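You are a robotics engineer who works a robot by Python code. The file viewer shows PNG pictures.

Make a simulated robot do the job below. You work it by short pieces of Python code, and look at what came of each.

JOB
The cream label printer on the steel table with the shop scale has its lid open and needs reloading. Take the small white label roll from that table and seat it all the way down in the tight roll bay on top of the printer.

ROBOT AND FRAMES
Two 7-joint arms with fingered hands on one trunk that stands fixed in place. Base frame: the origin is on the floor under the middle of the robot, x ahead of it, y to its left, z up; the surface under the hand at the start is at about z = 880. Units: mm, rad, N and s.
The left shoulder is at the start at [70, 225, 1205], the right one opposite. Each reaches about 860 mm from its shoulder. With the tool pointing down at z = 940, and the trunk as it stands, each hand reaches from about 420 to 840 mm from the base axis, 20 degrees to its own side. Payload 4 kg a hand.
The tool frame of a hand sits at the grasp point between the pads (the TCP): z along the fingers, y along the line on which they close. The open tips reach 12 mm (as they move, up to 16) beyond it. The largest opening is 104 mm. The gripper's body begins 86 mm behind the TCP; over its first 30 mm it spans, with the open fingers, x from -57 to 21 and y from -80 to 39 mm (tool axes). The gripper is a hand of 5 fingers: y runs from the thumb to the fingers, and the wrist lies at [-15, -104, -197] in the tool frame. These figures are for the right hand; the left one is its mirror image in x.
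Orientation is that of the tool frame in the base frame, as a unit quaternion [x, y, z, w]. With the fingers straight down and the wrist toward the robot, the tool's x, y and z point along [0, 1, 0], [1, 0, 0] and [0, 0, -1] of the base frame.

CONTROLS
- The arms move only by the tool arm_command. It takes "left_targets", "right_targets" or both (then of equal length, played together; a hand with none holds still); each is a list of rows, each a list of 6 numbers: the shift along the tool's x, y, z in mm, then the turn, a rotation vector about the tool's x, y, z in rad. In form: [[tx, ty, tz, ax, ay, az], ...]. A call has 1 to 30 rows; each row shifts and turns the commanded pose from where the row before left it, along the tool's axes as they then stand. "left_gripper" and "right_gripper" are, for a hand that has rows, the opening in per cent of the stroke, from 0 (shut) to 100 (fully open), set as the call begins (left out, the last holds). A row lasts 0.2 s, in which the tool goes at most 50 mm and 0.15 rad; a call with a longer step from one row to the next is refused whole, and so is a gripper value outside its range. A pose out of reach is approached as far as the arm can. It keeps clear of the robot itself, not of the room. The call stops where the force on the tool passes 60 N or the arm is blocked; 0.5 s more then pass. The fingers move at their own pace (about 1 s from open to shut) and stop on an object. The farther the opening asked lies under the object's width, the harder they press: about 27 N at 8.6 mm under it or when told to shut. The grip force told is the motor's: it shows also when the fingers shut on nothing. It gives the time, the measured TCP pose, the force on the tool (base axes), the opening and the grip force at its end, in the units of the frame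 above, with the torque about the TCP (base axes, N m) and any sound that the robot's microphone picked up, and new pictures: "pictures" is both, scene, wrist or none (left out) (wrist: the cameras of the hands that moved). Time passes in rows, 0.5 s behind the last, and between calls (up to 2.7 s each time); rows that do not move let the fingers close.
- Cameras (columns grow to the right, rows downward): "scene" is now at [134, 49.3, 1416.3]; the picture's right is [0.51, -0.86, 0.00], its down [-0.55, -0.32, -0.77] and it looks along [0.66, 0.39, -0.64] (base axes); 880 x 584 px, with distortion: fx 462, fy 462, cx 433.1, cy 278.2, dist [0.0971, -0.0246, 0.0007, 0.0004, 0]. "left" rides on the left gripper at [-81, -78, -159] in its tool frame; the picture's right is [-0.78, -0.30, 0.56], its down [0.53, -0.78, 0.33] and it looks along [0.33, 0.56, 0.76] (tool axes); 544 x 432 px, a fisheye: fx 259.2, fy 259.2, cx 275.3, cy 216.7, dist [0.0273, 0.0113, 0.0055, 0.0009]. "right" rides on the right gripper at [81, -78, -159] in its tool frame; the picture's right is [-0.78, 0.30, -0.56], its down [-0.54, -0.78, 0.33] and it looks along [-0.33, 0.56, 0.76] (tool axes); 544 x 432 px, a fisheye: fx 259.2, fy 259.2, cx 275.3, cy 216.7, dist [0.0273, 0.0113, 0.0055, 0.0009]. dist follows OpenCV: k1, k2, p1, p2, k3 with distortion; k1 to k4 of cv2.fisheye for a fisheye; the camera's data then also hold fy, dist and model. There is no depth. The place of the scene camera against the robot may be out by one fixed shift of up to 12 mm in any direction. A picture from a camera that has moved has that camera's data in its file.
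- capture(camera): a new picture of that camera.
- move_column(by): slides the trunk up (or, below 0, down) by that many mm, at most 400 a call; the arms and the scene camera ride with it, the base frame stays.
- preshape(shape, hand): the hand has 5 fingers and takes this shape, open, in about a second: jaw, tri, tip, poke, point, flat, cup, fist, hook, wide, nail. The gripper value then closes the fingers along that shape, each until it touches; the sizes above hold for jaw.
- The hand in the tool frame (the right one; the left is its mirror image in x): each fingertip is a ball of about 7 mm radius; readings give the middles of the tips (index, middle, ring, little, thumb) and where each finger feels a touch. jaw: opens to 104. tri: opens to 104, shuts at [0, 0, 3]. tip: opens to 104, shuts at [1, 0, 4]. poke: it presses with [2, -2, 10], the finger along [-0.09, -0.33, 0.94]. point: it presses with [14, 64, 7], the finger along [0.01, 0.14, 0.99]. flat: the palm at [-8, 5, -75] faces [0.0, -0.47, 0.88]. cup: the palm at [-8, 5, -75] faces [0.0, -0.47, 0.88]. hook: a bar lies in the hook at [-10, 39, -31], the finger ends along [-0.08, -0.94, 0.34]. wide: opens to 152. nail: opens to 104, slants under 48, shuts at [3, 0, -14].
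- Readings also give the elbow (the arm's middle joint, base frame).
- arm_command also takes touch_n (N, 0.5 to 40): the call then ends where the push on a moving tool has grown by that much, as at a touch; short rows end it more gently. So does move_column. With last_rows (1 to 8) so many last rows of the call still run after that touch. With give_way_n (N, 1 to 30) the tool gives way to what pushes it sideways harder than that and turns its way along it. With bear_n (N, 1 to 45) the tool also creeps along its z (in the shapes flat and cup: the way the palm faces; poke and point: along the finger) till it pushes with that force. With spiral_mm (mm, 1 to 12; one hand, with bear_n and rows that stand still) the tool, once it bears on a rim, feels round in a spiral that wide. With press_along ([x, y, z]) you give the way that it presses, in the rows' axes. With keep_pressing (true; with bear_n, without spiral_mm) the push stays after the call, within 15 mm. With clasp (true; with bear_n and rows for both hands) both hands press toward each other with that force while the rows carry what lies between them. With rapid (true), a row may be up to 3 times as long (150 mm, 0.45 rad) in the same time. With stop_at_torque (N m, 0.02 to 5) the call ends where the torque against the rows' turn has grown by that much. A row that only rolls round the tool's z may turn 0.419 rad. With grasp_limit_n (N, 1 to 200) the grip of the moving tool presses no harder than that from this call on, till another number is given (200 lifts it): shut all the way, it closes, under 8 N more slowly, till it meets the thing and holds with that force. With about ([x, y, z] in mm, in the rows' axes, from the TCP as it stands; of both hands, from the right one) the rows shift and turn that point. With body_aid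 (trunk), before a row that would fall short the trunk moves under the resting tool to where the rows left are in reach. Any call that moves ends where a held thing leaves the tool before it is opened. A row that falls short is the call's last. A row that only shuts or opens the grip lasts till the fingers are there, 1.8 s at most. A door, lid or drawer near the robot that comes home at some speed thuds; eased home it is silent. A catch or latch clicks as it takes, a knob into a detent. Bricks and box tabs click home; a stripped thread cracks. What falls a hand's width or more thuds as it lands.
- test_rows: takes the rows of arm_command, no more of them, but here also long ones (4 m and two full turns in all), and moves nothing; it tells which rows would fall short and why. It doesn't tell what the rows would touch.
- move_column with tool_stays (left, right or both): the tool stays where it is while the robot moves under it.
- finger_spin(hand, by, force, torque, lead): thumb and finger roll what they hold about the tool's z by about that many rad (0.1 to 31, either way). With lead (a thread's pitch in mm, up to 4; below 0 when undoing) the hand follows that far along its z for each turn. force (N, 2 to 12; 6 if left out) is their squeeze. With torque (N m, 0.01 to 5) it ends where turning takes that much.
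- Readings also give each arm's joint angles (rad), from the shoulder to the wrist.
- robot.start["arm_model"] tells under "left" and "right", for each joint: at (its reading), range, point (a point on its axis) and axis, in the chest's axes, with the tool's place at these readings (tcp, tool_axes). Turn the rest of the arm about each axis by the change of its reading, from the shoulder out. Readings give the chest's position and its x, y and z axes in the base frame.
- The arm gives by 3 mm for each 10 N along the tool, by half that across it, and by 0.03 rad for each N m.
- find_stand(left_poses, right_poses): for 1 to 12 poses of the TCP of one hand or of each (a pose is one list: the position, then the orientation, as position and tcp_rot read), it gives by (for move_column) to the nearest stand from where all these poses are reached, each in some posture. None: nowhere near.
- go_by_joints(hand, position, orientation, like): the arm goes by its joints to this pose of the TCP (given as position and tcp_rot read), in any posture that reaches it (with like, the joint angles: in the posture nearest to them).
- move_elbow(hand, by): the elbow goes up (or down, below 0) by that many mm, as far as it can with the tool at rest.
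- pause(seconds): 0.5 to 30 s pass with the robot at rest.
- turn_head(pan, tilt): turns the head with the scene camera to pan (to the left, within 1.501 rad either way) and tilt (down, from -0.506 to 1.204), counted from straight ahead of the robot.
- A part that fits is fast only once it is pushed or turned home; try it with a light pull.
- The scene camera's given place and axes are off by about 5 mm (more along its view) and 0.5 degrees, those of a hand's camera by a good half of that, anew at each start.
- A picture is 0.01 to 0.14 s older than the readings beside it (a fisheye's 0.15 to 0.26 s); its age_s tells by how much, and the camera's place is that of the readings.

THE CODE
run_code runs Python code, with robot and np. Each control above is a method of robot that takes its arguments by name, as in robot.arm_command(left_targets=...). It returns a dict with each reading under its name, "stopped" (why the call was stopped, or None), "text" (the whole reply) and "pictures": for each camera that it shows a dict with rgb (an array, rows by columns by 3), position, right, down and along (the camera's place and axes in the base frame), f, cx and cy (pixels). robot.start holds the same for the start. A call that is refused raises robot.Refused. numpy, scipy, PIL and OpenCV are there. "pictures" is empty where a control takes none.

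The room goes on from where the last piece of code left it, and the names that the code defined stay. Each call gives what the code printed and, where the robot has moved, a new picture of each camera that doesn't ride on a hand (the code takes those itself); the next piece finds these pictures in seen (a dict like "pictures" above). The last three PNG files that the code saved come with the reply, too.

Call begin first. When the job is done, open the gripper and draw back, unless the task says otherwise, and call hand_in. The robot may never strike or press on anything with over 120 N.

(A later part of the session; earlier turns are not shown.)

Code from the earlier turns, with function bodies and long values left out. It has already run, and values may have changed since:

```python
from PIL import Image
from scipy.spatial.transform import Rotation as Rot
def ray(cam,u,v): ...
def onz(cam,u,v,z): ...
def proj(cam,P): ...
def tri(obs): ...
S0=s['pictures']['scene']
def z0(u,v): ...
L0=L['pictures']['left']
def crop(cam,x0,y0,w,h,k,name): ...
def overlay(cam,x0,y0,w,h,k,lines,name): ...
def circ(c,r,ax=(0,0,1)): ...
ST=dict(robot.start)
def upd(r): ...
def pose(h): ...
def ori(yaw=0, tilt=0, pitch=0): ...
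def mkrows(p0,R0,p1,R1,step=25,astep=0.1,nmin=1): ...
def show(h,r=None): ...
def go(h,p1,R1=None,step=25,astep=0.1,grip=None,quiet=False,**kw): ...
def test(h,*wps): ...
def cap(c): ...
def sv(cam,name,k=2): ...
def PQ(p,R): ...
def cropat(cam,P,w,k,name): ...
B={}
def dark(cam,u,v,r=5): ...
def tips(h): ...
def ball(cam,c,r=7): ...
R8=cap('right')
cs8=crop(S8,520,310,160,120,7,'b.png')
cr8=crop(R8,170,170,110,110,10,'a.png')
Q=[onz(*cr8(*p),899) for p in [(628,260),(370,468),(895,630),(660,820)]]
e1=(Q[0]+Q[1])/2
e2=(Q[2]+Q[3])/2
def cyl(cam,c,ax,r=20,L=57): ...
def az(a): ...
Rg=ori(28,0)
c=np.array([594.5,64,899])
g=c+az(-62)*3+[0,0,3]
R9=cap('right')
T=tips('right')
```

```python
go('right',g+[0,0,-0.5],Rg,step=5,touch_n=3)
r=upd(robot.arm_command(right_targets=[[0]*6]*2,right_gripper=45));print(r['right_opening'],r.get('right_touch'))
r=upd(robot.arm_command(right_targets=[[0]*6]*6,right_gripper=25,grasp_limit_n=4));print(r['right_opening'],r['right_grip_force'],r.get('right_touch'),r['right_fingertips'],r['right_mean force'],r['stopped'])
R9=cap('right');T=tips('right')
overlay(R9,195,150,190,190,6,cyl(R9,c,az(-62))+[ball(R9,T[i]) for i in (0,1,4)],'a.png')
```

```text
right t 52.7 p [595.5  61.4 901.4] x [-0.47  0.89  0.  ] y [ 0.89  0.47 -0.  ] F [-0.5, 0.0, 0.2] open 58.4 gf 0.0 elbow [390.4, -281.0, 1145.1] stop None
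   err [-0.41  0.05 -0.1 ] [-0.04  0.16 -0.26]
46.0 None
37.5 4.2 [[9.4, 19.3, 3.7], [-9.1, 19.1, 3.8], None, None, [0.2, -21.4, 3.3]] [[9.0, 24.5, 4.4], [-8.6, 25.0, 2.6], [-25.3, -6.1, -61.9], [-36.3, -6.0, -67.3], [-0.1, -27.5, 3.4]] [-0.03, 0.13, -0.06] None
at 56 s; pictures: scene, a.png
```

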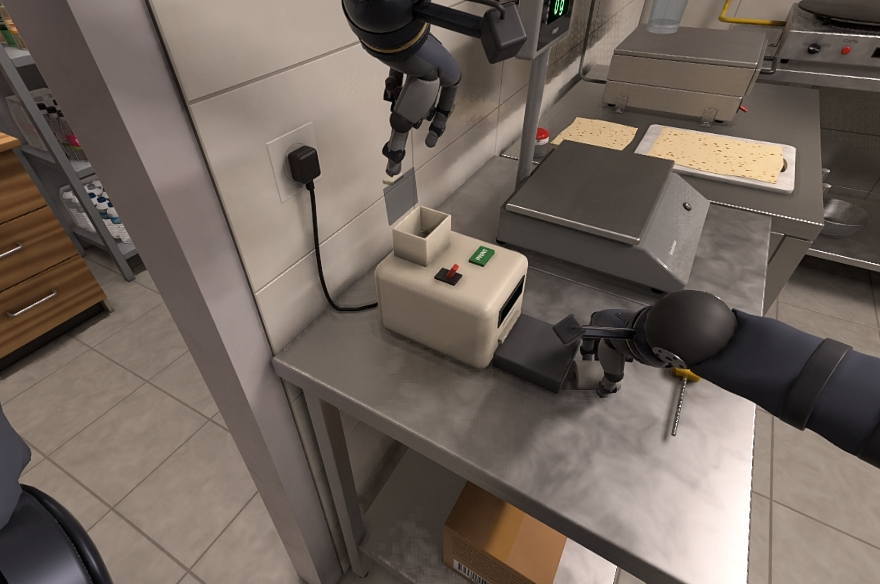

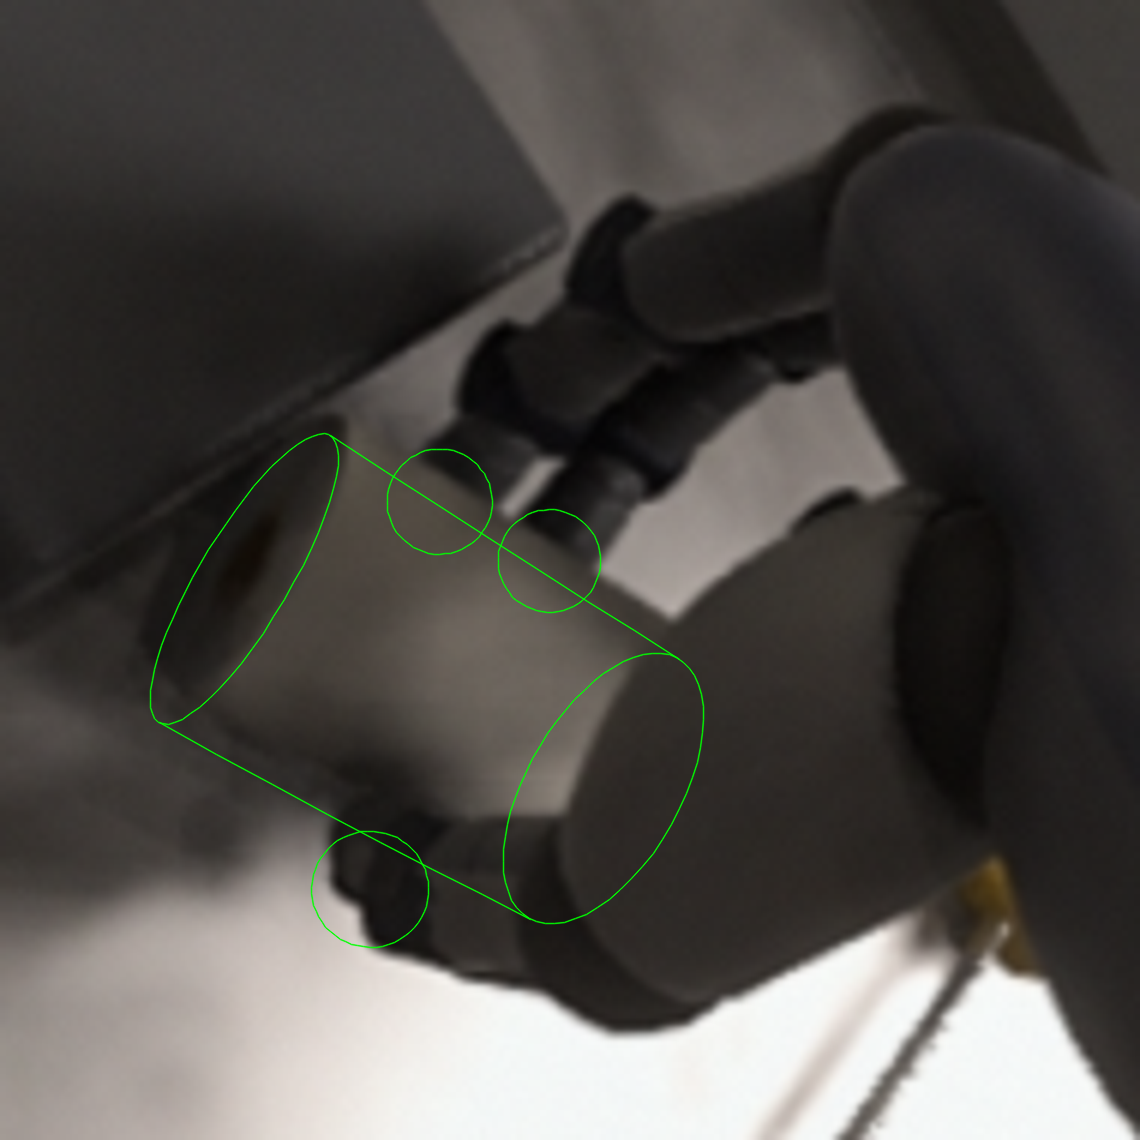

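```python
p,R=pose('right')
r=go('right',p+[-2,-3,4],Rg,step=2)
Rg2=ori(45,0)
if not r['stopped']: r=go('right',[548,45,905],Rg2,step=6,astep=0.04)
if not r['stopped']:
    upd(robot.pause(seconds=0.5));print(ST['right_position'])
    r=go('right',[548,45,900.8],Rg2,step=1,touch_n=2)
r=upd(robot.pause(seconds=0.8));print(r['right_position'],r['right_opening'],r['right_grip_force'],r.get('right_touch'),r['right_mean force'])
R9=cap('right');crop(R9,195,150,190,190,5,'a.png')
```

```text
right t 56.5 p [594.4  59.  906.2] x [-0.47  0.89  0.  ] y [ 0.89  0.47 -0.  ] F [-0.5, 0.4, -0.2] open 37.5 gf 3.7 elbow [390.4, -287.2, 1150.0] stop None
   err [ 0.3 -0.5  0.6] [-0.04  0.16 -0.26]
right t 58.6 p [549.1  44.7 904.4] x [-0.71  0.71 -0.01] y [0.71 0.71 0.  ] F [-0.1, 0.1, -0.7] open 34.5 gf 4.2 elbow [379.2, -326.2, 1153.1] stop None
   err [ 1.1 -0.3 -0.6] [-0.03 -0.36 -0.03]
[549.1, 45.0, 904.5]
t: 60.7
left_position: [530.9, 310.1, 1199.9]
left_tcp_rot: [0.701, 0.701, 0.093, -0.095]
left_ft_force: [-0.1, 0.5, 0.1]
left_ft_torque: [-0.02, -0.01, 0.01]
left_opening: 62.5
left_grip_force: 0.0
left_shape: tip
left_fingertips: [[-0.5, 38.2, 3.8], [9.7, -2.5, -48.0], [24.4, -7.8, -55.6], [37.0, -7.6, -61.5], [0.4, -38.8, 2.7]]
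left_joint angles: [-0.454, 2.286, 0.728, 1.901, 1.576, -1.19, 0.78]
left_elbow: [183.9, 463.9, 1407.7]
right_position: [546.4, 45.9, 901.6]
right_tcp_rot: [0.383, 0.924, -0.003, -0.001]
right_ft_force: [-0.1, 0.0, 1.4]
right_ft_torque: [-0.03, -0.01, 0.03]
right_opening: 34.5
right_grip_force: 4.1
right_shape: tri
right_fingertips: [[9.0, 24.5, 4.4], [-9.4, 25.1, 3.8], [-25.3, -6.1, -61.9], [-35.8, -6.4, -67.3], [0.5, -26.0, 2.6]]
right_touch: [[8.7, 19.2, 3.7], [-9.2, 20.1, 3.5], -, -, [0.3, -19.9, 2.6]]
right_joint angles: [1.401, 0.37, -1.681, 1.637, -2.129, 0.873, -2.468]
right_elbow: [380.8, -326.0, 1152.6]
right joints allow a turn about the tool's z of: [2.443, -0.175]
trunk travel left (down, up): [-703.0, 237.0]
chest position: [0.5, 0.3, 1207.7]
chest axes: [[1.0, 0.0, -0.0001], [0.0, 1.0, -0.0001], [0.0001, 0.0001, 1.0]]
head pan, tilt: [0.531, 0.696]
stopped in row 4 (right hand): the force on the tool changed by as much as was asked; the commanded pose now lies on the row's line, as far along as the tool got
right t 60.7 p [546.4  45.9 901.6] x [-0.71  0.71 -0.  ] y [ 0.71  0.71 -0.01] F [-0.1, 0.0, 1.4] open 34.5 gf 4.1 elbow [380.8, -326.0, 1152.6] stop stopped in row 4 (right hand): the force on the tool changed by as much as was asked; the commanded pose now lies on the row's line, as far along as the tool got
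   err [-1.6  0.9  0.8] [-0.27  0.24 -0.03]
[546.4, 46.0, 901.7] 34.5 3.6 [[9.5, 18.8, 3.1], [-8.9, 19.7, 5.0], None, None, [0.2, -19.7, 3.5]] [-0.04, 0.18, 0.85]
at 62 s; pictures: scene, a.png
```

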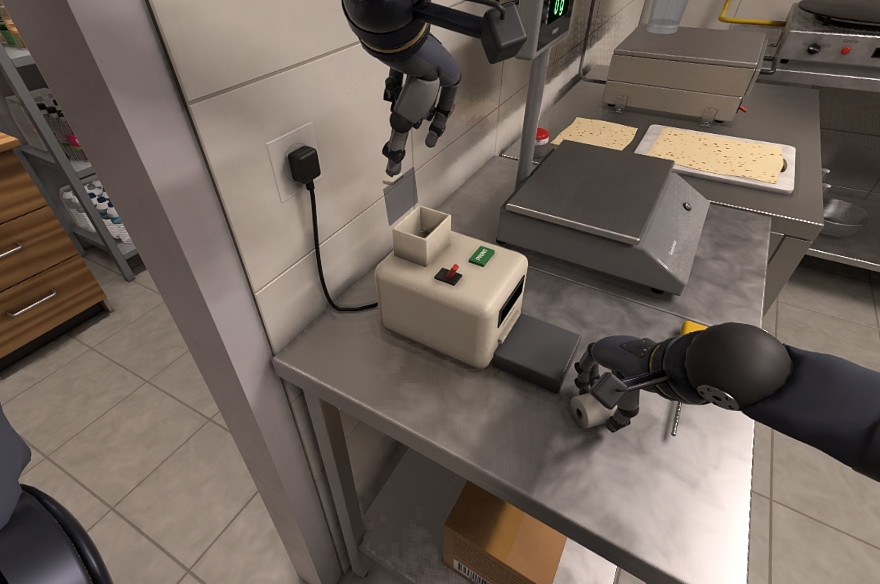

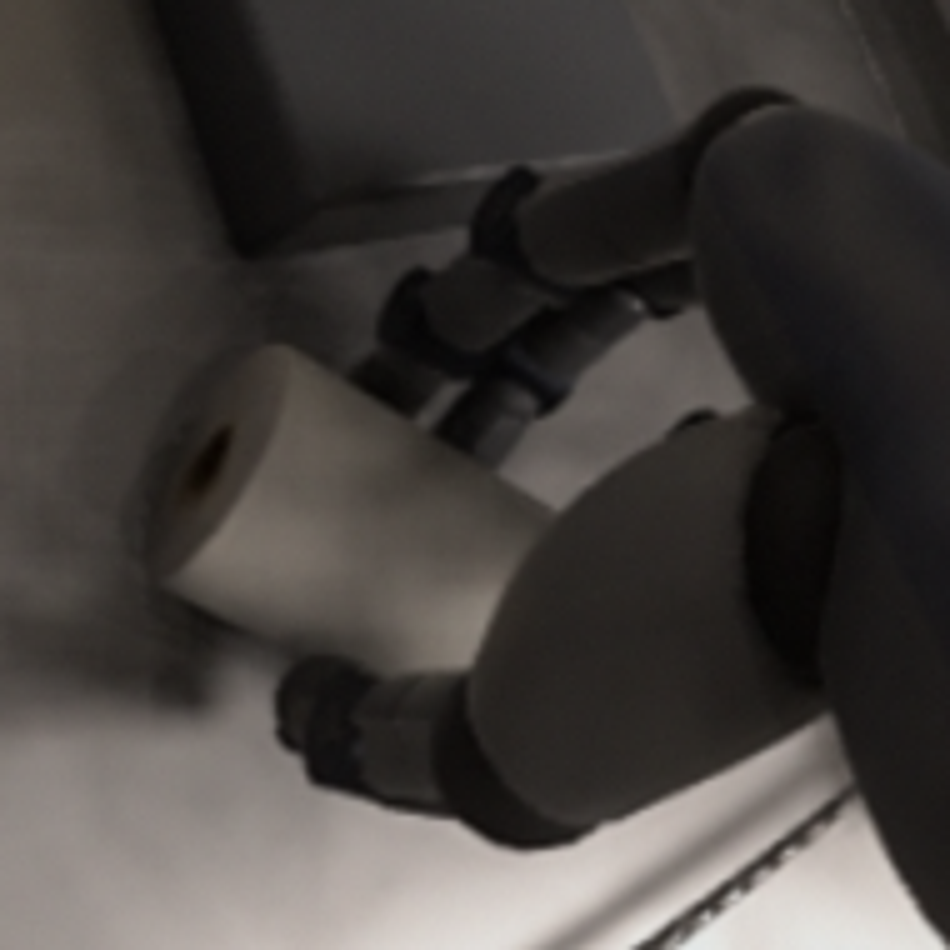

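```python
r=upd(robot.arm_command(right_targets=[[0]*6]*4,right_gripper=43));print(r['right_opening'],r.get('right_touch'))
upd(robot.pause(seconds=1.5));Ra=cap('right')
r=upd(robot.arm_command(right_targets=[[0]*6]*4,right_gripper=58));print(r['right_opening'],r.get('right_touch'))
Rb=cap('right')
upd(robot.pause(seconds=2));Rc=cap('right')
Image.fromarray(np.hstack([x['rgb'][180:330,195:345] for x in (Ra,Rb,Rc)])).resize((1800,600),Image.BICUBIC).save('a.png')
```

```text
44.1 None
58.7 None
at 68 s; pictures: scene, a.png
```

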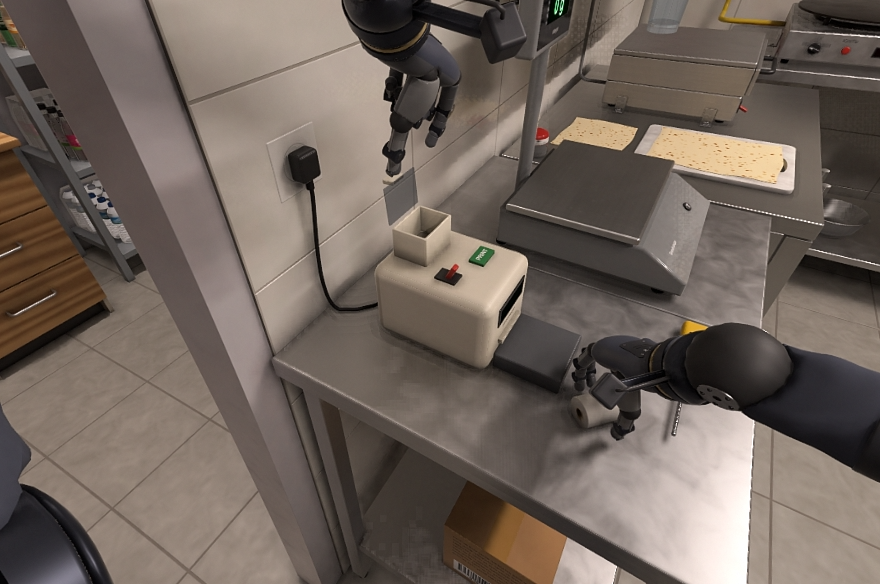

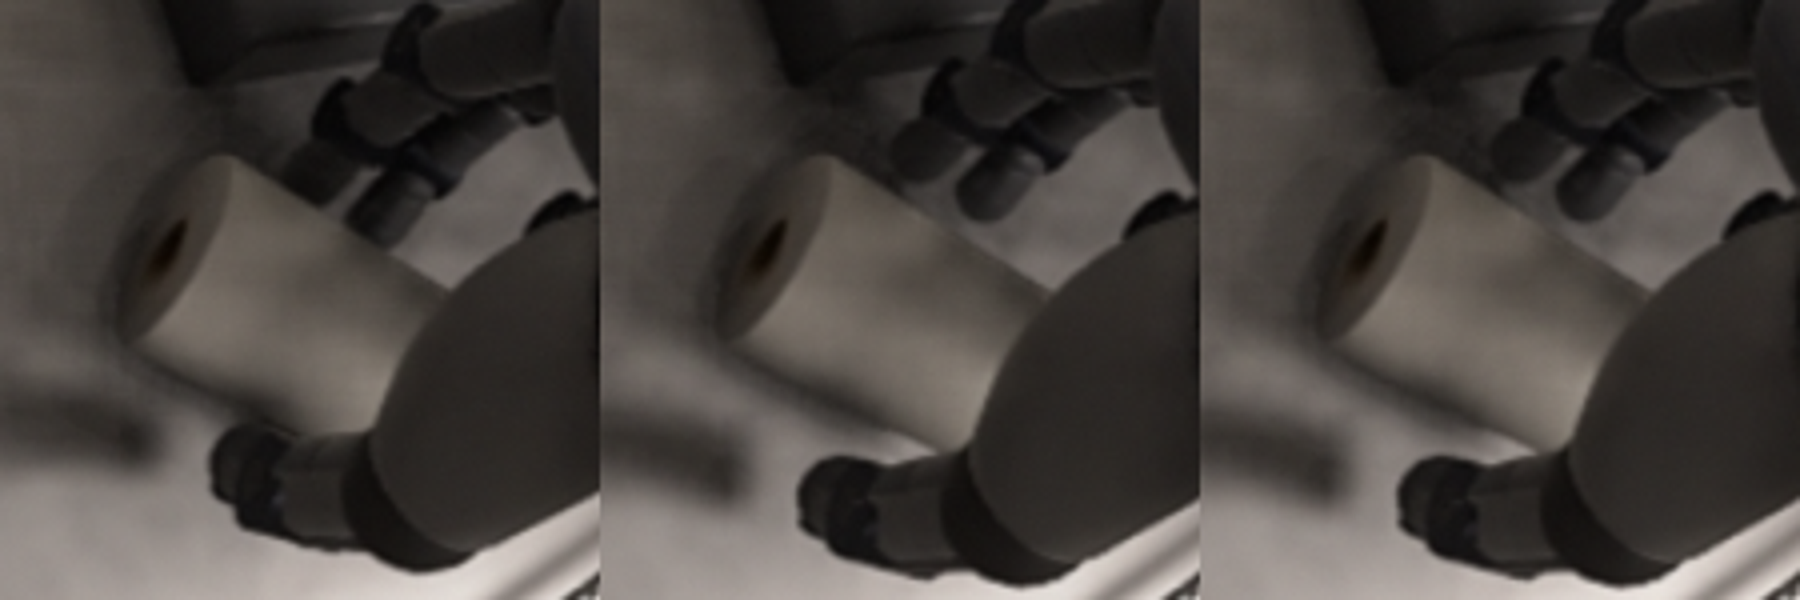

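```python
p,R=pose('right')
go('right',p+[0,0,50],Rg2,step=6)
go('right',[545,20,1040],Rg2,step=20)
go('right',[520,-220,1120],ori(20,10),step=30)
Rk=ori(-45,28)
rc=np.array([544,48,898.5])
test('left',([530,150,1170],ori(-20,20)),(rc+[0,0,130],Rk),(rc+[0,0,12],Rk))
go('left',[530,150,1170],ori(-20,20),step=25,grip=74)
go('left',rc+[0,0,130],Rk,step=20)
upd(robot.pause(seconds=0.5))
L4=cap('left');T=tips('left');LT4=T
overlay(L4,190,170,200,200,6,cyl(L4,rc,az(-45))+[ball(L4,T[i]) for i in (0,4)],'a.png')
```

```text
right t 70.1 p [548.3  45.8 953.2] x [-0.71  0.71 -0.01] y [0.71 0.71 0.  ] F [0.4, -1.0, -0.1] open 58.7 gf 0.1 elbow [382.1, -333.1, 1181.2] stop None
   err [ 1.8 -0.2  1.9] [-0.03 -0.36 -0.03]
right t 71.5 p [ 543.    20.7 1040.8] x [-0.71  0.7   0.01] y [0.7  0.71 0.  ] F [-0.1, 0.2, 0.7] open 58.9 gf 0.1 elbow [372.3, -358.0, 1226.4] stop None
   err [-2.   0.7  0.8] [0.3  0.12 0.18]
right t 73.8 p [ 520.2 -222.2 1121.2] x [-0.34  0.93  0.17] y [ 0.94  0.34 -0.  ] F [0.2, -0.1, 0.8] open 58.9 gf 0.1 elbow [228.6, -513.4, 1234.9] stop None
   err [ 0.2 -2.2  1.2] [-0.21  0.08  0.21]
6 left hand would fall short: row 4, 5, 6 (row 4: joint 1, 2 at its end (1 is at the shoulder); short by 67.0 mm and 0.175 rad; another posture of the arm reaches the last pose; with body_aid the robot looks for a place from which the rows are in reach)
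left fingertips at the last pose, as now bent (base frame): [[572.0, 23.0, 907.0], [532.0, 40.0, 957.0], [536.0, 50.0, 971.0], [541.0, 57.0, 982.0], [518.0, 77.0, 907.0]]
left t 75.8 p [ 530.   150.8 1169.3] x [0.32 0.88 0.34] y [ 0.94 -0.34 -0.  ] F [-0.1, 0.6, 0.5] open 76.5 gf 0.1 elbow [261.0, 404.1, 1408.1] stop None
   err [ 0.   0.8 -0.7] [0.02 0.05 0.  ]
left t 77.5 p [ 539.    87.  1082.2] x [0.53 0.74 0.42] y [ 0.81 -0.58  0.01] F [-0.2, 0.4, -0.4] open 76.5 gf 0.1 elbow [336.8, 390.5, 1316.8] stop None
   err [-5.  39.  53.7] [-2.96  1.72  9.45]
at 78 s; pictures: scene, a.png
```

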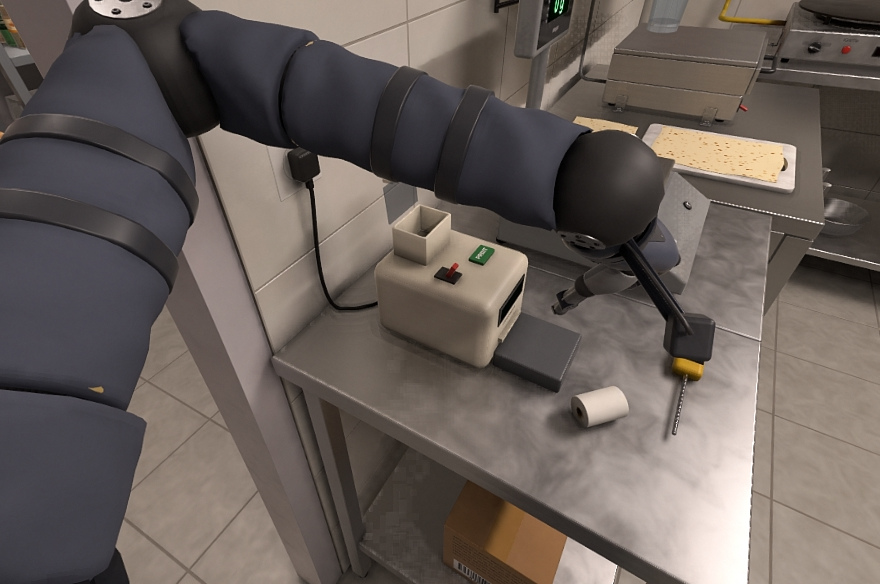

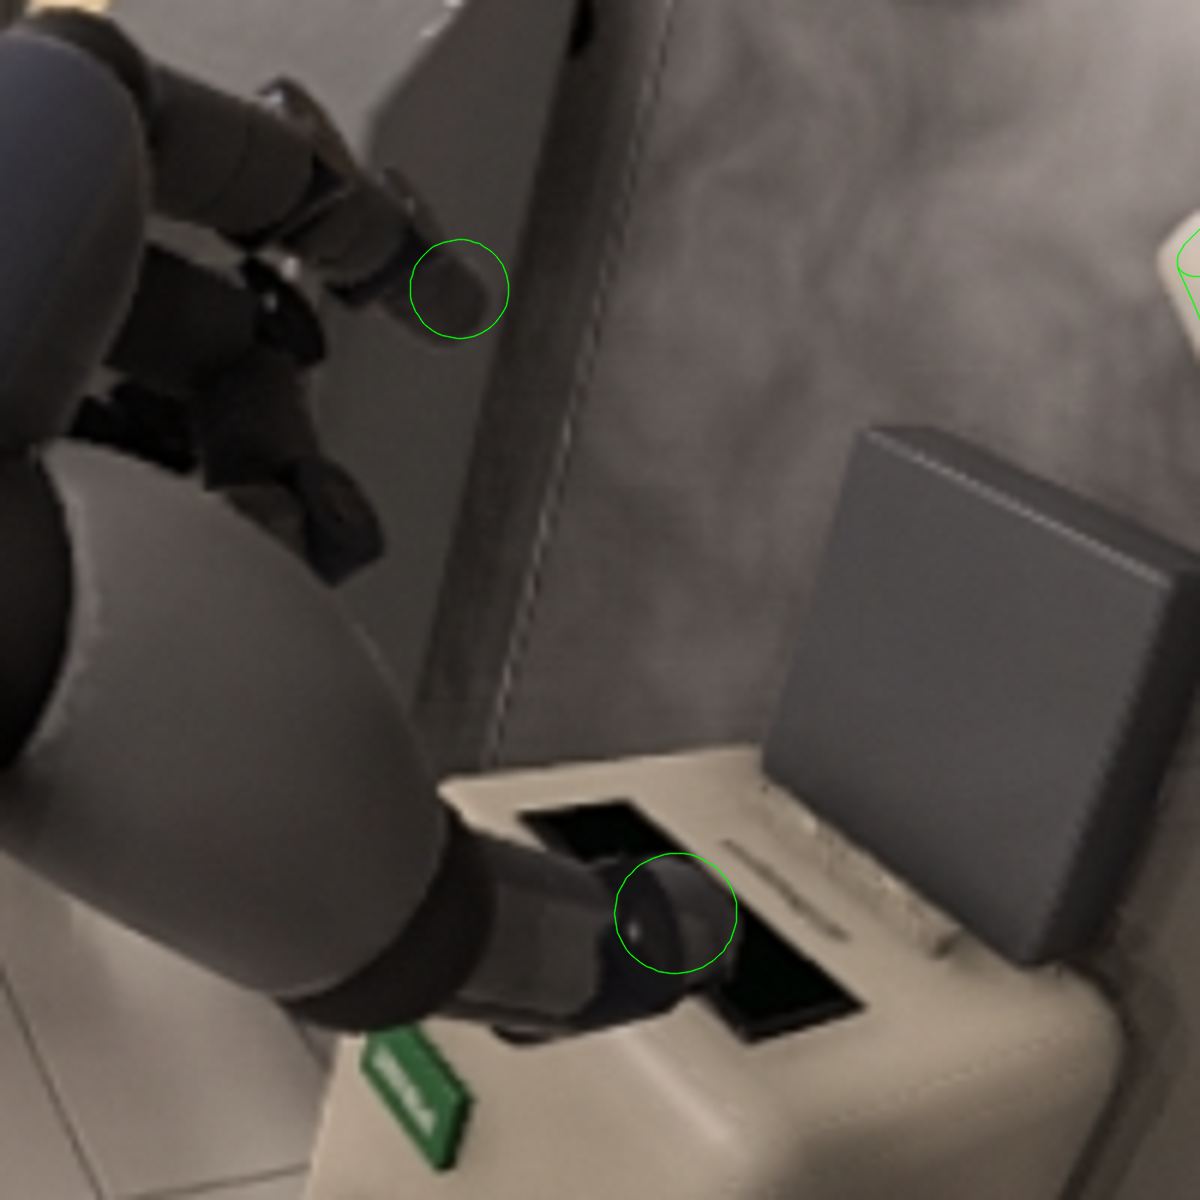

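```python
from scipy.optimize import least_squares
AM=robot.start['arm_model']
def fk(h,q,chest=None):
    m=AM[h];chest=np.array(ST['chest position']) if chest is None else chest
    R=np.eye(3);t=np.zeros(3);pts=[]
    for i in range(7):
        a=np.array(m['axis'][i]);p=np.array(m['point'][i]);pts.append(R@p+t+chest)
        Ri=Rot.from_rotvec(a/np.linalg.norm(a)*(q[i]-m['at'][i])).as_matrix()
        t=R@(p-Ri@p)+t;R=R@Ri
    return R@np.array(m['tcp'])+t+chest,Rot.from_matrix(R@np.array(m['tool_axes']).T),np.array(pts)
q0=np.array(ST['left_joint angles']);print(q0,fk('left',q0)[0],fk('left',q0)[2][3],ST['left_position'])
def ik(h,p,R,qs,ez=None):
    rg=np.array(AM[h]['range'])
    def f(q):
        P,Q,pts=fk(h,q);e=[*(P-p),*(200*(Q*R.inv()).as_rotvec()),*(0.5*(q-qs))]
        if ez is not None:e.append(0.3*(pts[3][2]-ez))
        return e
    s=least_squares(f,np.clip(qs,rg[:,0]+.06,rg[:,1]-.06),bounds=(rg[:,0]+.05,rg[:,1]-.05))
    return s.x,np.linalg.norm(s.fun[:6])
rng=np.random.default_rng(0);rg=np.array(AM['left']['range'])
for name,p,R,ez in [('roll',rc+[0,0,12],Rk,1150),('bay',np.array([599,345,1072.]),ori(0,28),1250),('mid',np.array([520,130,1170.]),ori(-25,25),1250)]:
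    sols=[]
    for i in range(25):
        q,e=ik('left',p,R,rng.uniform(rg[:,0],rg[:,1]),ez)
        if e<1.5 and not any(np.abs(q-x).max()<.3 for x in sols):sols.append(q);print(name,q,fk('left',q)[2][3])
```

```text
[-1.16  2.56  1.3   2.03  1.09 -1.22  0.83] [ 538.47   86.26 1083.24] [ 334.39  388.88 1318.06] [539.1, 87.0, 1082.2]
roll [ 1.39  0.5  -1.73  1.94  0.53 -1.21  0.74] [ 362.96  366.55 1150.03]
roll [ 1.39  0.51 -1.73  1.94 -2.61  1.21 -2.41] [ 362.9   366.66 1149.99]
bay [ 1.79  0.96 -1.72  1.8   0.92 -1.45  0.72] [ 272.09  482.41 1250.  ]
bay [ 1.79  0.96 -1.72  1.8  -2.22  1.45 -2.42] [ 272.    482.48 1250.03]
mid [ 1.7   0.61 -1.22  2.02 -2.06  1.79 -2.48] [ 347.24  399.27 1250.05]
mid [ 1.7   0.61 -1.22  2.02  1.08 -1.79  0.66] [ 347.35  399.11 1249.95]
at 78 s; pictures: none, as the robot has not moved
```

```python
Rm=ori(-15,10);pm=np.array([430,200,1200.])
r=test('left',([530,150,1170],ori(-20,20)),(pm,Rm))
if 'every row' in r['text']:
    go('left',[530,150,1170],ori(-20,20),step=25)
    go('left',pm,Rm,step=25)
q0=np.array(ST['left_joint angles']);print(q0)
for ez in (1200,1250,1300):
    q1,e=ik('left',pm,Rm,np.array([1.7,.8,-1.5,2.1,1,-1.4,.7]),ez);print(ez,q1,e)
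    for t in np.linspace(0,1,7):
        P,Q,pts=fk('left',q0+(q1-q0)*t);print('   ',P,pts[3],pts[6])
```

```text
4 every row is in reach
left fingertips at the last pose, as now bent (base frame): [[474.0, 189.0, 1196.0], [426.0, 202.0, 1248.0], [426.0, 217.0, 1259.0], [428.0, 227.0, 1267.0], [385.0, 213.0, 1196.0]]
left t 79.4 p [ 529.   150.  1170.2] x [0.33 0.88 0.34] y [ 0.94 -0.35  0.  ] F [-0.8, -0.7, -0.4] open 76.5 gf 0.1 elbow [279.2, 415.0, 1374.3] stop None
   err [-1.   0.   0.2] [ 0.05 -0.29 -0.47]
left t 80.8 p [ 429.4  200.4 1199.8] x [0.26 0.95 0.18] y [ 0.97 -0.26  0.  ] F [0.0, -0.7, -0.3] open 76.5 gf 0.0 elbow [202.3, 492.3, 1349.9] stop None
   err [-0.6  0.4 -0.2] [ 0.22 -0.1  -0.02]
[-0.72  2.15  1.34  2.23  1.61 -1.43  0.91]
1200 [ 1.57  0.86 -0.81  2.23  1.36 -1.96  0.86] 3.260700889994994
    [ 429.09  200.48 1200.15] [ 203.12  490.95 1350.17] [ 356.79  206.98 1353.61]
    [ 419.98  311.15 1218.23] [ 124.52  527.9  1326.9 ] [ 340.43  297.49 1367.58]
    [ 399.02  374.44 1204.49] [  83.48  550.07 1266.21] [ 320.81  364.97 1354.88]
    [ 396.    379.3  1175.36] [  94.26  555.04 1197.79] [ 320.96  389.58 1327.29]
    [ 411.98  335.23 1159.83] [ 151.02  541.86 1154.5 ] [ 342.2   364.69 1311.76]
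    [ 427.99  266.34 1170.23] [ 229.56  511.26 1159.64] [ 362.36  298.3  1323.5 ]
    [ 430.64  200.76 1198.5 ] [ 296.65  465.58 1217.78] [ 358.01  209.86 1351.67]
1250 [ 1.73  0.92 -1.01  2.23  1.43 -1.85  0.89] 0.0013958095313175514
    [ 429.09  200.48 1200.15] [ 203.12  490.95 1350.17] [ 356.79  206.98 1353.61]
    [ 420.2   308.97 1218.39] [ 122.51  526.61 1330.93] [ 340.69  296.38 1367.85]
    [ 400.59  369.42 1205.54] [  80.24  548.9  1272.72] [ 321.62  363.1  1355.7 ]
    [ 399.33  370.5  1178.46] [  91.02  555.34 1207.55] [ 322.91  385.71 1329.29]
    [ 415.19  323.52 1165.54] [ 147.21  544.93 1170.21] [ 344.43  358.02 1315.96]
    [ 428.58  256.05 1175.92] [ 221.5   518.39 1183.75] [ 362.85  290.68 1328.57]
    [ 430.  200. 1200.] [ 278.31  478.04 1250.01] [ 357.98  206.95 1353.58]
1300 [ 2.06  1.   -1.39  2.23  1.52 -1.64  0.91] 0.0007784555608892872
    [ 429.09  200.48 1200.15] [ 203.12  490.95 1350.17] [ 356.79  206.98 1353.61]
    [ 420.55  306.99 1218.53] [ 117.38  525.21 1336.22] [ 340.58  296.5  1367.91]
    [ 403.27  362.43 1205.99] [  72.91  547.6  1279.32] [ 322.07  362.75 1355.08]
    [ 405.71  354.65 1181.57] [  85.39  555.43 1217.71] [ 325.96  380.64 1329.17]
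    [ 421.37  300.06 1173.05] [ 142.09  547.71 1190.8 ] [ 348.41  346.11 1319.25]
    [ 429.96  235.19 1182.74] [ 207.74  525.5  1220.29] [ 363.46  277.35 1333.14]
    [ 430.  200. 1200.] [ 241.54  491.55 1300.  ] [ 357.98  206.95 1353.58]
at 81 s; pictures: scene
```

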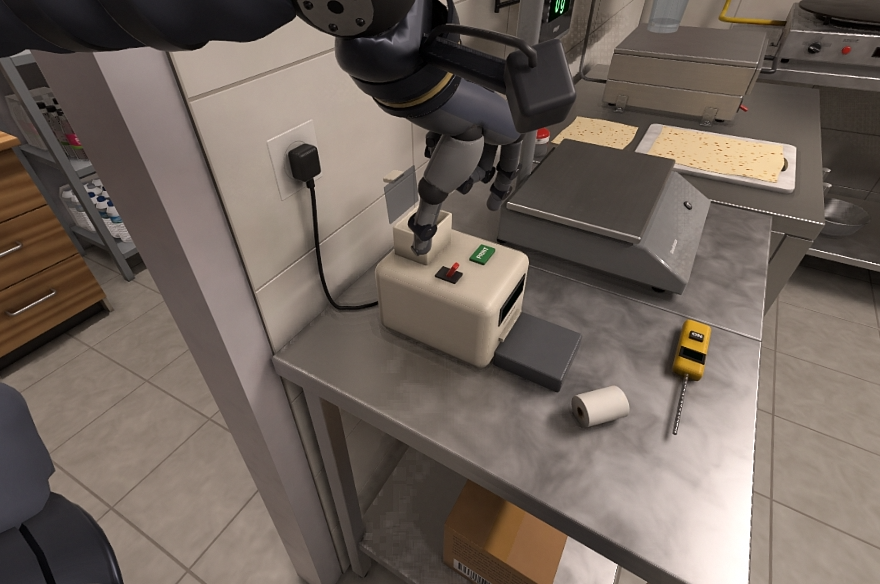

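```python
def vline(obs):
    A=[];b=[]
    for cam,u,v in obs:
        o,d=ray(cam,u,v);n=np.array([-d[1],d[0]]);n/=np.linalg.norm(n);A.append(n);b.append(n@o[:2])
    return np.linalg.lstsq(np.array(A),np.array(b),rcond=None)[0]
for n,p in [('left',(118,230)),('mid',(170,230)),('right',(228,230))]:
    o,d=ray(S0,*p);print(n,[(o+d*(y-o[1])/d[1]).round() for y in (470,490,520,560)])
for p in [(500,640),(500,785)]:
    o,d=ray(L0,p[0]/2,p[1]/2);print(p,[(o+d*(y-o[1])/d[1]).round() for y in (470,490,520,560)])
print(vline([(S0,228,230),(L0,250,320)]),vline([(S0,170,230),(L0,250,392)]))
```

```text
left [array([ 298.,  470., 1176.]), array([ 306.,  490., 1164.]), array([ 318.,  520., 1147.]), array([ 333.,  560., 1124.])]
mid [array([ 339.,  470., 1152.]), array([ 349.,  490., 1140.]), array([ 363.,  520., 1121.]), array([ 383.,  560., 1096.])]
right [array([ 397.,  470., 1119.]), array([ 409.,  490., 1105.]), array([ 428.,  520., 1084.]), array([ 453.,  560., 1055.])]
(500, 640) [array([ 399.,  470., 1258.]), array([ 408.,  490., 1231.]), array([ 420.,  520., 1192.]), array([ 436.,  560., 1139.])]
(500, 785) [array([ 348.,  470., 1279.]), array([ 347.,  490., 1257.]), array([ 346.,  520., 1223.]), array([ 345.,  560., 1177.])]
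[403.97 481.35] [347.62 487.68]
at 81 s; pictures: none, as the robot has not moved
```

```python
def clear(q):
    P,Q,pts=fk('left',q);ch=[pts[1],pts[3],pts[5],pts[6],P];m=1e9
    for a,b in zip(ch[:-1],ch[1:]):
        for t in np.linspace(0,1,20):
            x,y,_=a+(b-a)*t;m=min(m,np.hypot(max(347-x,0),max(483-y,0)))
    return round(m)
q1,e=ik('left',pm,Rm,np.array([2.2,1,-1.5,2.1,1.5,-1.4,.9]),1345);print(q1,e,fk('left',q1)[2][3])
print([clear(q0+(q1-q0)*t) for t in np.linspace(0,1,11)],max(fk('left',q0+(q1-q0)*t)[0][1] for t in np.linspace(0,1,11)))
for ez in (1050,1100,1150,1200,1250,1300,1350,1400):
    q,e=ik('left',np.array([599,345,1072.]),ori(0,28),np.array([1.8,1,-1.7,1.8,.9,-1.4,.7]),ez);print(ez,q,round(e,1),fk('left',q)[2][3],clear(q))
```

```text
[ 2.38  0.99 -1.76  2.23  1.6  -1.45  0.91] 0.0009064393062861864 [ 207.61  491.45 1344.99]
[129, 153, 152, 127, 108, 108, 110, 110, 109, 111, 126] 355.76945669980864
1050 [ 0.92  0.59 -0.44  1.8   0.27 -1.89  0.1 ] 0.0 [ 302.72  401.38 1050.05] 93
1100 [ 1.07  0.77 -0.72  1.8   0.5  -1.8   0.32] 0.0 [ 292.91  445.55 1100.04] 64
1150 [ 1.27  0.89 -1.02  1.8   0.67 -1.7   0.48] 0.0 [ 284.92  470.32 1150.03] 53
1200 [ 1.53  0.95 -1.36  1.8   0.81 -1.58  0.61] 0.0 [ 278.17  482.05 1200.01] 49
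1250 [ 1.8   0.95 -1.73  1.8   0.93 -1.45  0.72] 0.0 [ 272.45  482.77 1250.  ] 52
1300 [ 2.06  0.9  -2.08  1.8   1.04 -1.3   0.82] 0.0 [ 267.75  472.67 1299.99] 61
1350 [ 2.27  0.79 -2.38  1.8   1.14 -1.14  0.91] 0.0 [ 264.22  450.23 1349.98] 77
1400 [ 2.35  0.71 -2.52  1.8   1.2  -1.05  0.95] 1.6 [ 263.75  432.68 1374.69] 90
at 81 s; pictures: none, as the robot has not moved
```

```python
r=upd(robot.go_by_joints(hand='left',position=[*map(float,pm)],orientation=[*map(float,Rm.as_quat())],like=[*map(float,q1)]))
print(r['text'])
def cl_(): 
    q=np.array(ST['left_joint angles']);print('   q',q,'clear',clear(q))
cl_()
Rk=ori(-45,35)
test('left',([520,110,1120],ori(-30,30)),(rc+[0,0,130],Rk),(rc+[0,0,12],Rk))
```

```text
t: 86.7
left_position: [430.9, 200.3, 1200.3]
left_tcp_rot: [0.789, 0.608, 0.068, -0.051]
left_ft_force: [0.8, -0.1, -0.2]
left_ft_torque: [0.01, -0.01, 0.02]
left_opening: 76.5
left_grip_force: 0.0
left_shape: tip
left_fingertips: [[-0.6, 46.3, 3.7], [9.7, -2.5, -48.0], [24.4, -7.8, -55.6], [37.0, -7.6, -61.5], [-0.4, -45.9, 2.7]]
left_joint angles: [2.3, 1.004, -1.669, 2.231, 1.576, -1.494, 0.918]
left_elbow: [216.9, 493.7, 1335.9]
right_position: [520.4, -221.7, 1119.8]
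right_tcp_rot: [0.57, 0.817, 0.048, -0.07]
right_ft_force: [0.5, -0.4, 0.3]
right_ft_torque: [-0.01, 0.01, -0.01]
right_opening: 58.9
right_grip_force: 0.1
right_shape: tri
right_fingertips: [[9.0, 36.9, 4.3], [-8.8, 37.3, 3.6], [-24.4, -7.2, -55.0], [-36.3, -8.2, -62.7], [0.3, -36.9, 3.5]]
right_joint angles: [1.682, 1.126, -1.368, 1.951, -1.592, 1.196, -2.573]
right_elbow: [229.6, -516.7, 1228.2]
trunk travel left (down, up): [-700.0, 240.0]
chest position: [0.8, 0.1, 1205.3]
chest axes: [[1.0, 0.0, 0.0002], [0.0, 1.0, -0.0001], [-0.0002, 0.0001, 1.0]]
head pan, tilt: [0.531, 0.696]
   q [ 2.3   1.   -1.67  2.23  1.58 -1.49  0.92] clear 119
6 every row is in reach
left fingertips at the last pose, as now bent (base frame): [[576.0, 18.0, 906.0], [526.0, 36.0, 954.0], [529.0, 45.0, 970.0], [533.0, 50.0, 982.0], [511.0, 82.0, 907.0]]
at 87 s; pictures: scene
```

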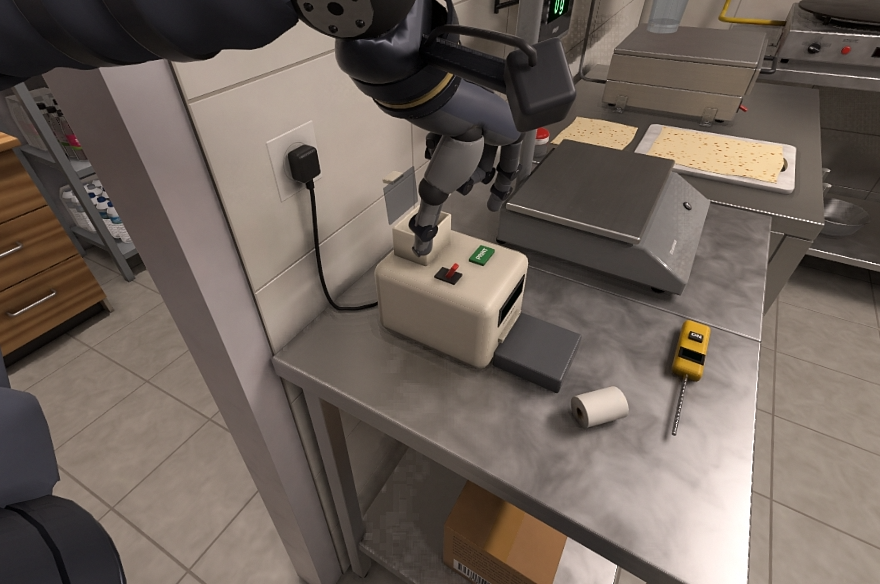

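```python
Rb_=ori(0,35)
def staged(wps,lim=72,**kw):
    for p,R in wps:
        r=go('left',p,R,**kw);q=np.array(ST['left_joint angles']);c=clear(q);print('   q',q,'clear',c)
        if r['stopped'] or c<lim: return False
    return True
ok=staged([([520,170,1160],ori(-10,25)),([590,190,1140],Rb_),([599,240,1140],Rb_),([599,280,1140],Rb_),([599,310,1140],Rb_),([599,335,1135],Rb_)],step=15)
print(ok)
```

```text
left t 88.6 p [ 518.4  166.8 1159. ] x [0.17 0.89 0.42] y [ 0.98 -0.18 -0.01] F [-0.3, 0.6, -0.2] open 76.5 gf 0.1 elbow [294.1, 407.2, 1366.3] stop None
   err [-1.6 -3.2 -1. ] [ 0.14  0.3  -0.41]
   q [ 2.2   0.65 -1.85  2.01  1.31 -1.52  0.99] clear 91
left t 90.4 p [ 590.7  192.1 1141.2] x [-0.01  0.82  0.57] y [1.   0.01 0.  ] F [-0.1, -0.2, -0.3] open 76.5 gf 0.1 elbow [329.4, 356.6, 1357.4] stop None
   err [0.7 2.1 1.2] [-0.03 -0.2   0.36]
   q [ 2.13  0.46 -1.98  1.71  1.21 -1.59  0.97] clear 128
left t 91.9 p [ 599.1  241.5 1138.7] x [0.   0.81 0.58] y [ 1. -0. -0.] F [-0.4, -0.7, 0.1] open 76.5 gf 0.1 elbow [317.3, 390.6, 1348.9] stop None
   err [ 0.1  1.5 -1.3] [ 0.41  0.07 -0.23]
   q [ 2.13  0.58 -2.    1.73  1.16 -1.54  0.88] clear 97
left t 92.8 p [ 600.3  278.1 1141.5] x [0.   0.82 0.57] y [ 1. -0.  0.] F [-0.1, -0.4, -1.0] open 76.5 gf 0.1 elbow [299.8, 421.0, 1346.8] stop None
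   err [ 1.3 -1.9  1.5] [-0.13 -0.11 -0.2 ]
   q [ 2.15  0.68 -2.02  1.76  1.13 -1.5   0.83] clear 80
left t 93.8 p [ 597.9  311.  1139.2] x [-0.01  0.82  0.57] y [1.   0.01 0.  ] F [-0.4, 0.8, -0.2] open 76.5 gf 0.0 elbow [281.7, 440.2, 1340.2] stop None
   err [-1.1  1.  -0.8] [-0.13 -0.1   0.31]
   q [ 2.15  0.76 -2.03  1.77  1.1  -1.48  0.79] clear 75
left t 94.7 p [ 597.   334.3 1133.6] x [0.   0.82 0.57] y [ 1.   -0.01  0.  ] F [-0.3, -0.5, 0.2] open 76.5 gf 0.0 elbow [275.5, 450.9, 1326.6] stop None
   err [-2.  -0.7 -1.4] [ 0.05 -0.08 -0.28]
   q [ 2.15  0.82 -2.04  1.78  1.07 -1.45  0.74] clear 72
True
at 95 s; pictures: scene
```

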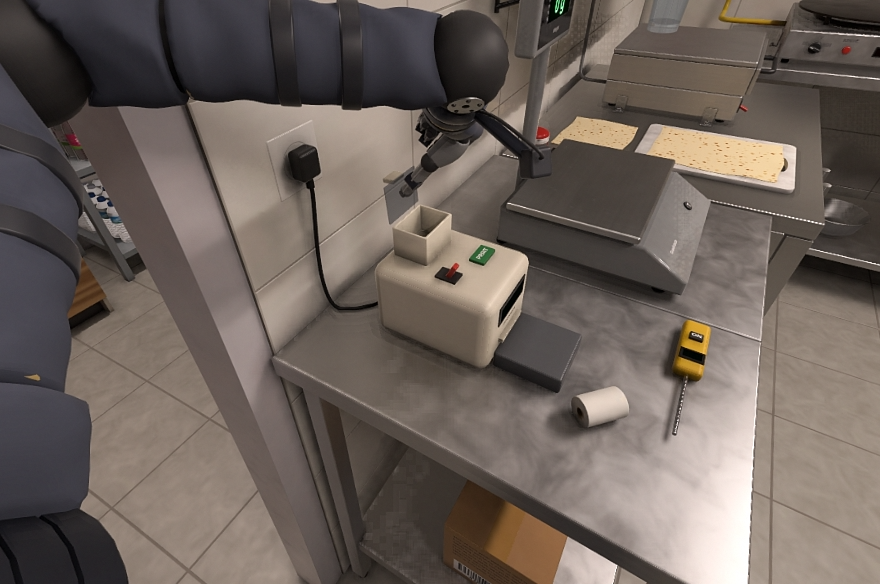

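```python
r=upd(robot.move_elbow(hand='left',by=40));show('left');cl_()
ok=staged([([599,338,1105],Rb_),([599,343,1080],Rb_)],lim=68,step=6,grip=58,touch_n=3)
upd(robot.pause(seconds=0.5))
L5=cap('left');S5=cap('scene');T=tips('left');print(T)
rim=np.array([B[k] for k in('FL','FR','NR','NL','FL')]);rim[:,2]=1059.3
rimd=np.vstack([np.linspace(a,b,8) for a,b in zip(rim[:-1],rim[1:])])
overlay(L5,190,160,190,190,6,[rimd]+[ball(L5,T[i]) for i in (0,1,4)],'a.png')
overlay(S5,360,130,130,150,8,[rimd]+[ball(S5,T[i]) for i in (0,4)],'b.png')
```

```text
left t 95.7 p [ 597.5  334.  1133.6] x [0.   0.82 0.57] y [ 1.   -0.01  0.  ] F [-0.2, -0.1, 1.0] open 76.5 gf 0.1 elbow [264.8, 434.5, 1373.7] stop None
   q [ 2.33  0.73 -2.31  1.78  1.19 -1.3   0.81] clear 91
left t 97.4 p [ 600.3  339.3 1106.9] x [-0.    0.82  0.57] y [ 1.  0. -0.] F [0.4, 0.1, 0.6] open 59.8 gf 0.1 elbow [276.5, 450.5, 1334.1] stop None
   err [1.3 1.3 1.9] [-0.03  0.    0.26]
   q [ 2.17  0.8  -2.16  1.79  1.07 -1.37  0.81] clear 73
left t 98.9 p [ 598.6  341.5 1079.3] x [0.   0.82 0.57] y [ 1. -0.  0.] F [0.3, 0.4, 0.0] open 59.8 gf 0.1 elbow [277.1, 455.3, 1320.8] stop None
   err [-0.4 -1.5 -0.7] [-0.03 -0.05 -0.1 ]
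   q [ 2.12  0.82 -2.18  1.81  1.01 -1.34  0.85] clear 69
[[ 635.1   343.37 1076.35]
 [ 595.19  322.41 1122.92]
 [ 591.51  330.51 1138.93]
 [ 590.92  336.47 1151.01]
 [ 560.8   343.44 1076.6 ]]
at 99 s; pictures: scene, a.png, b.png
```

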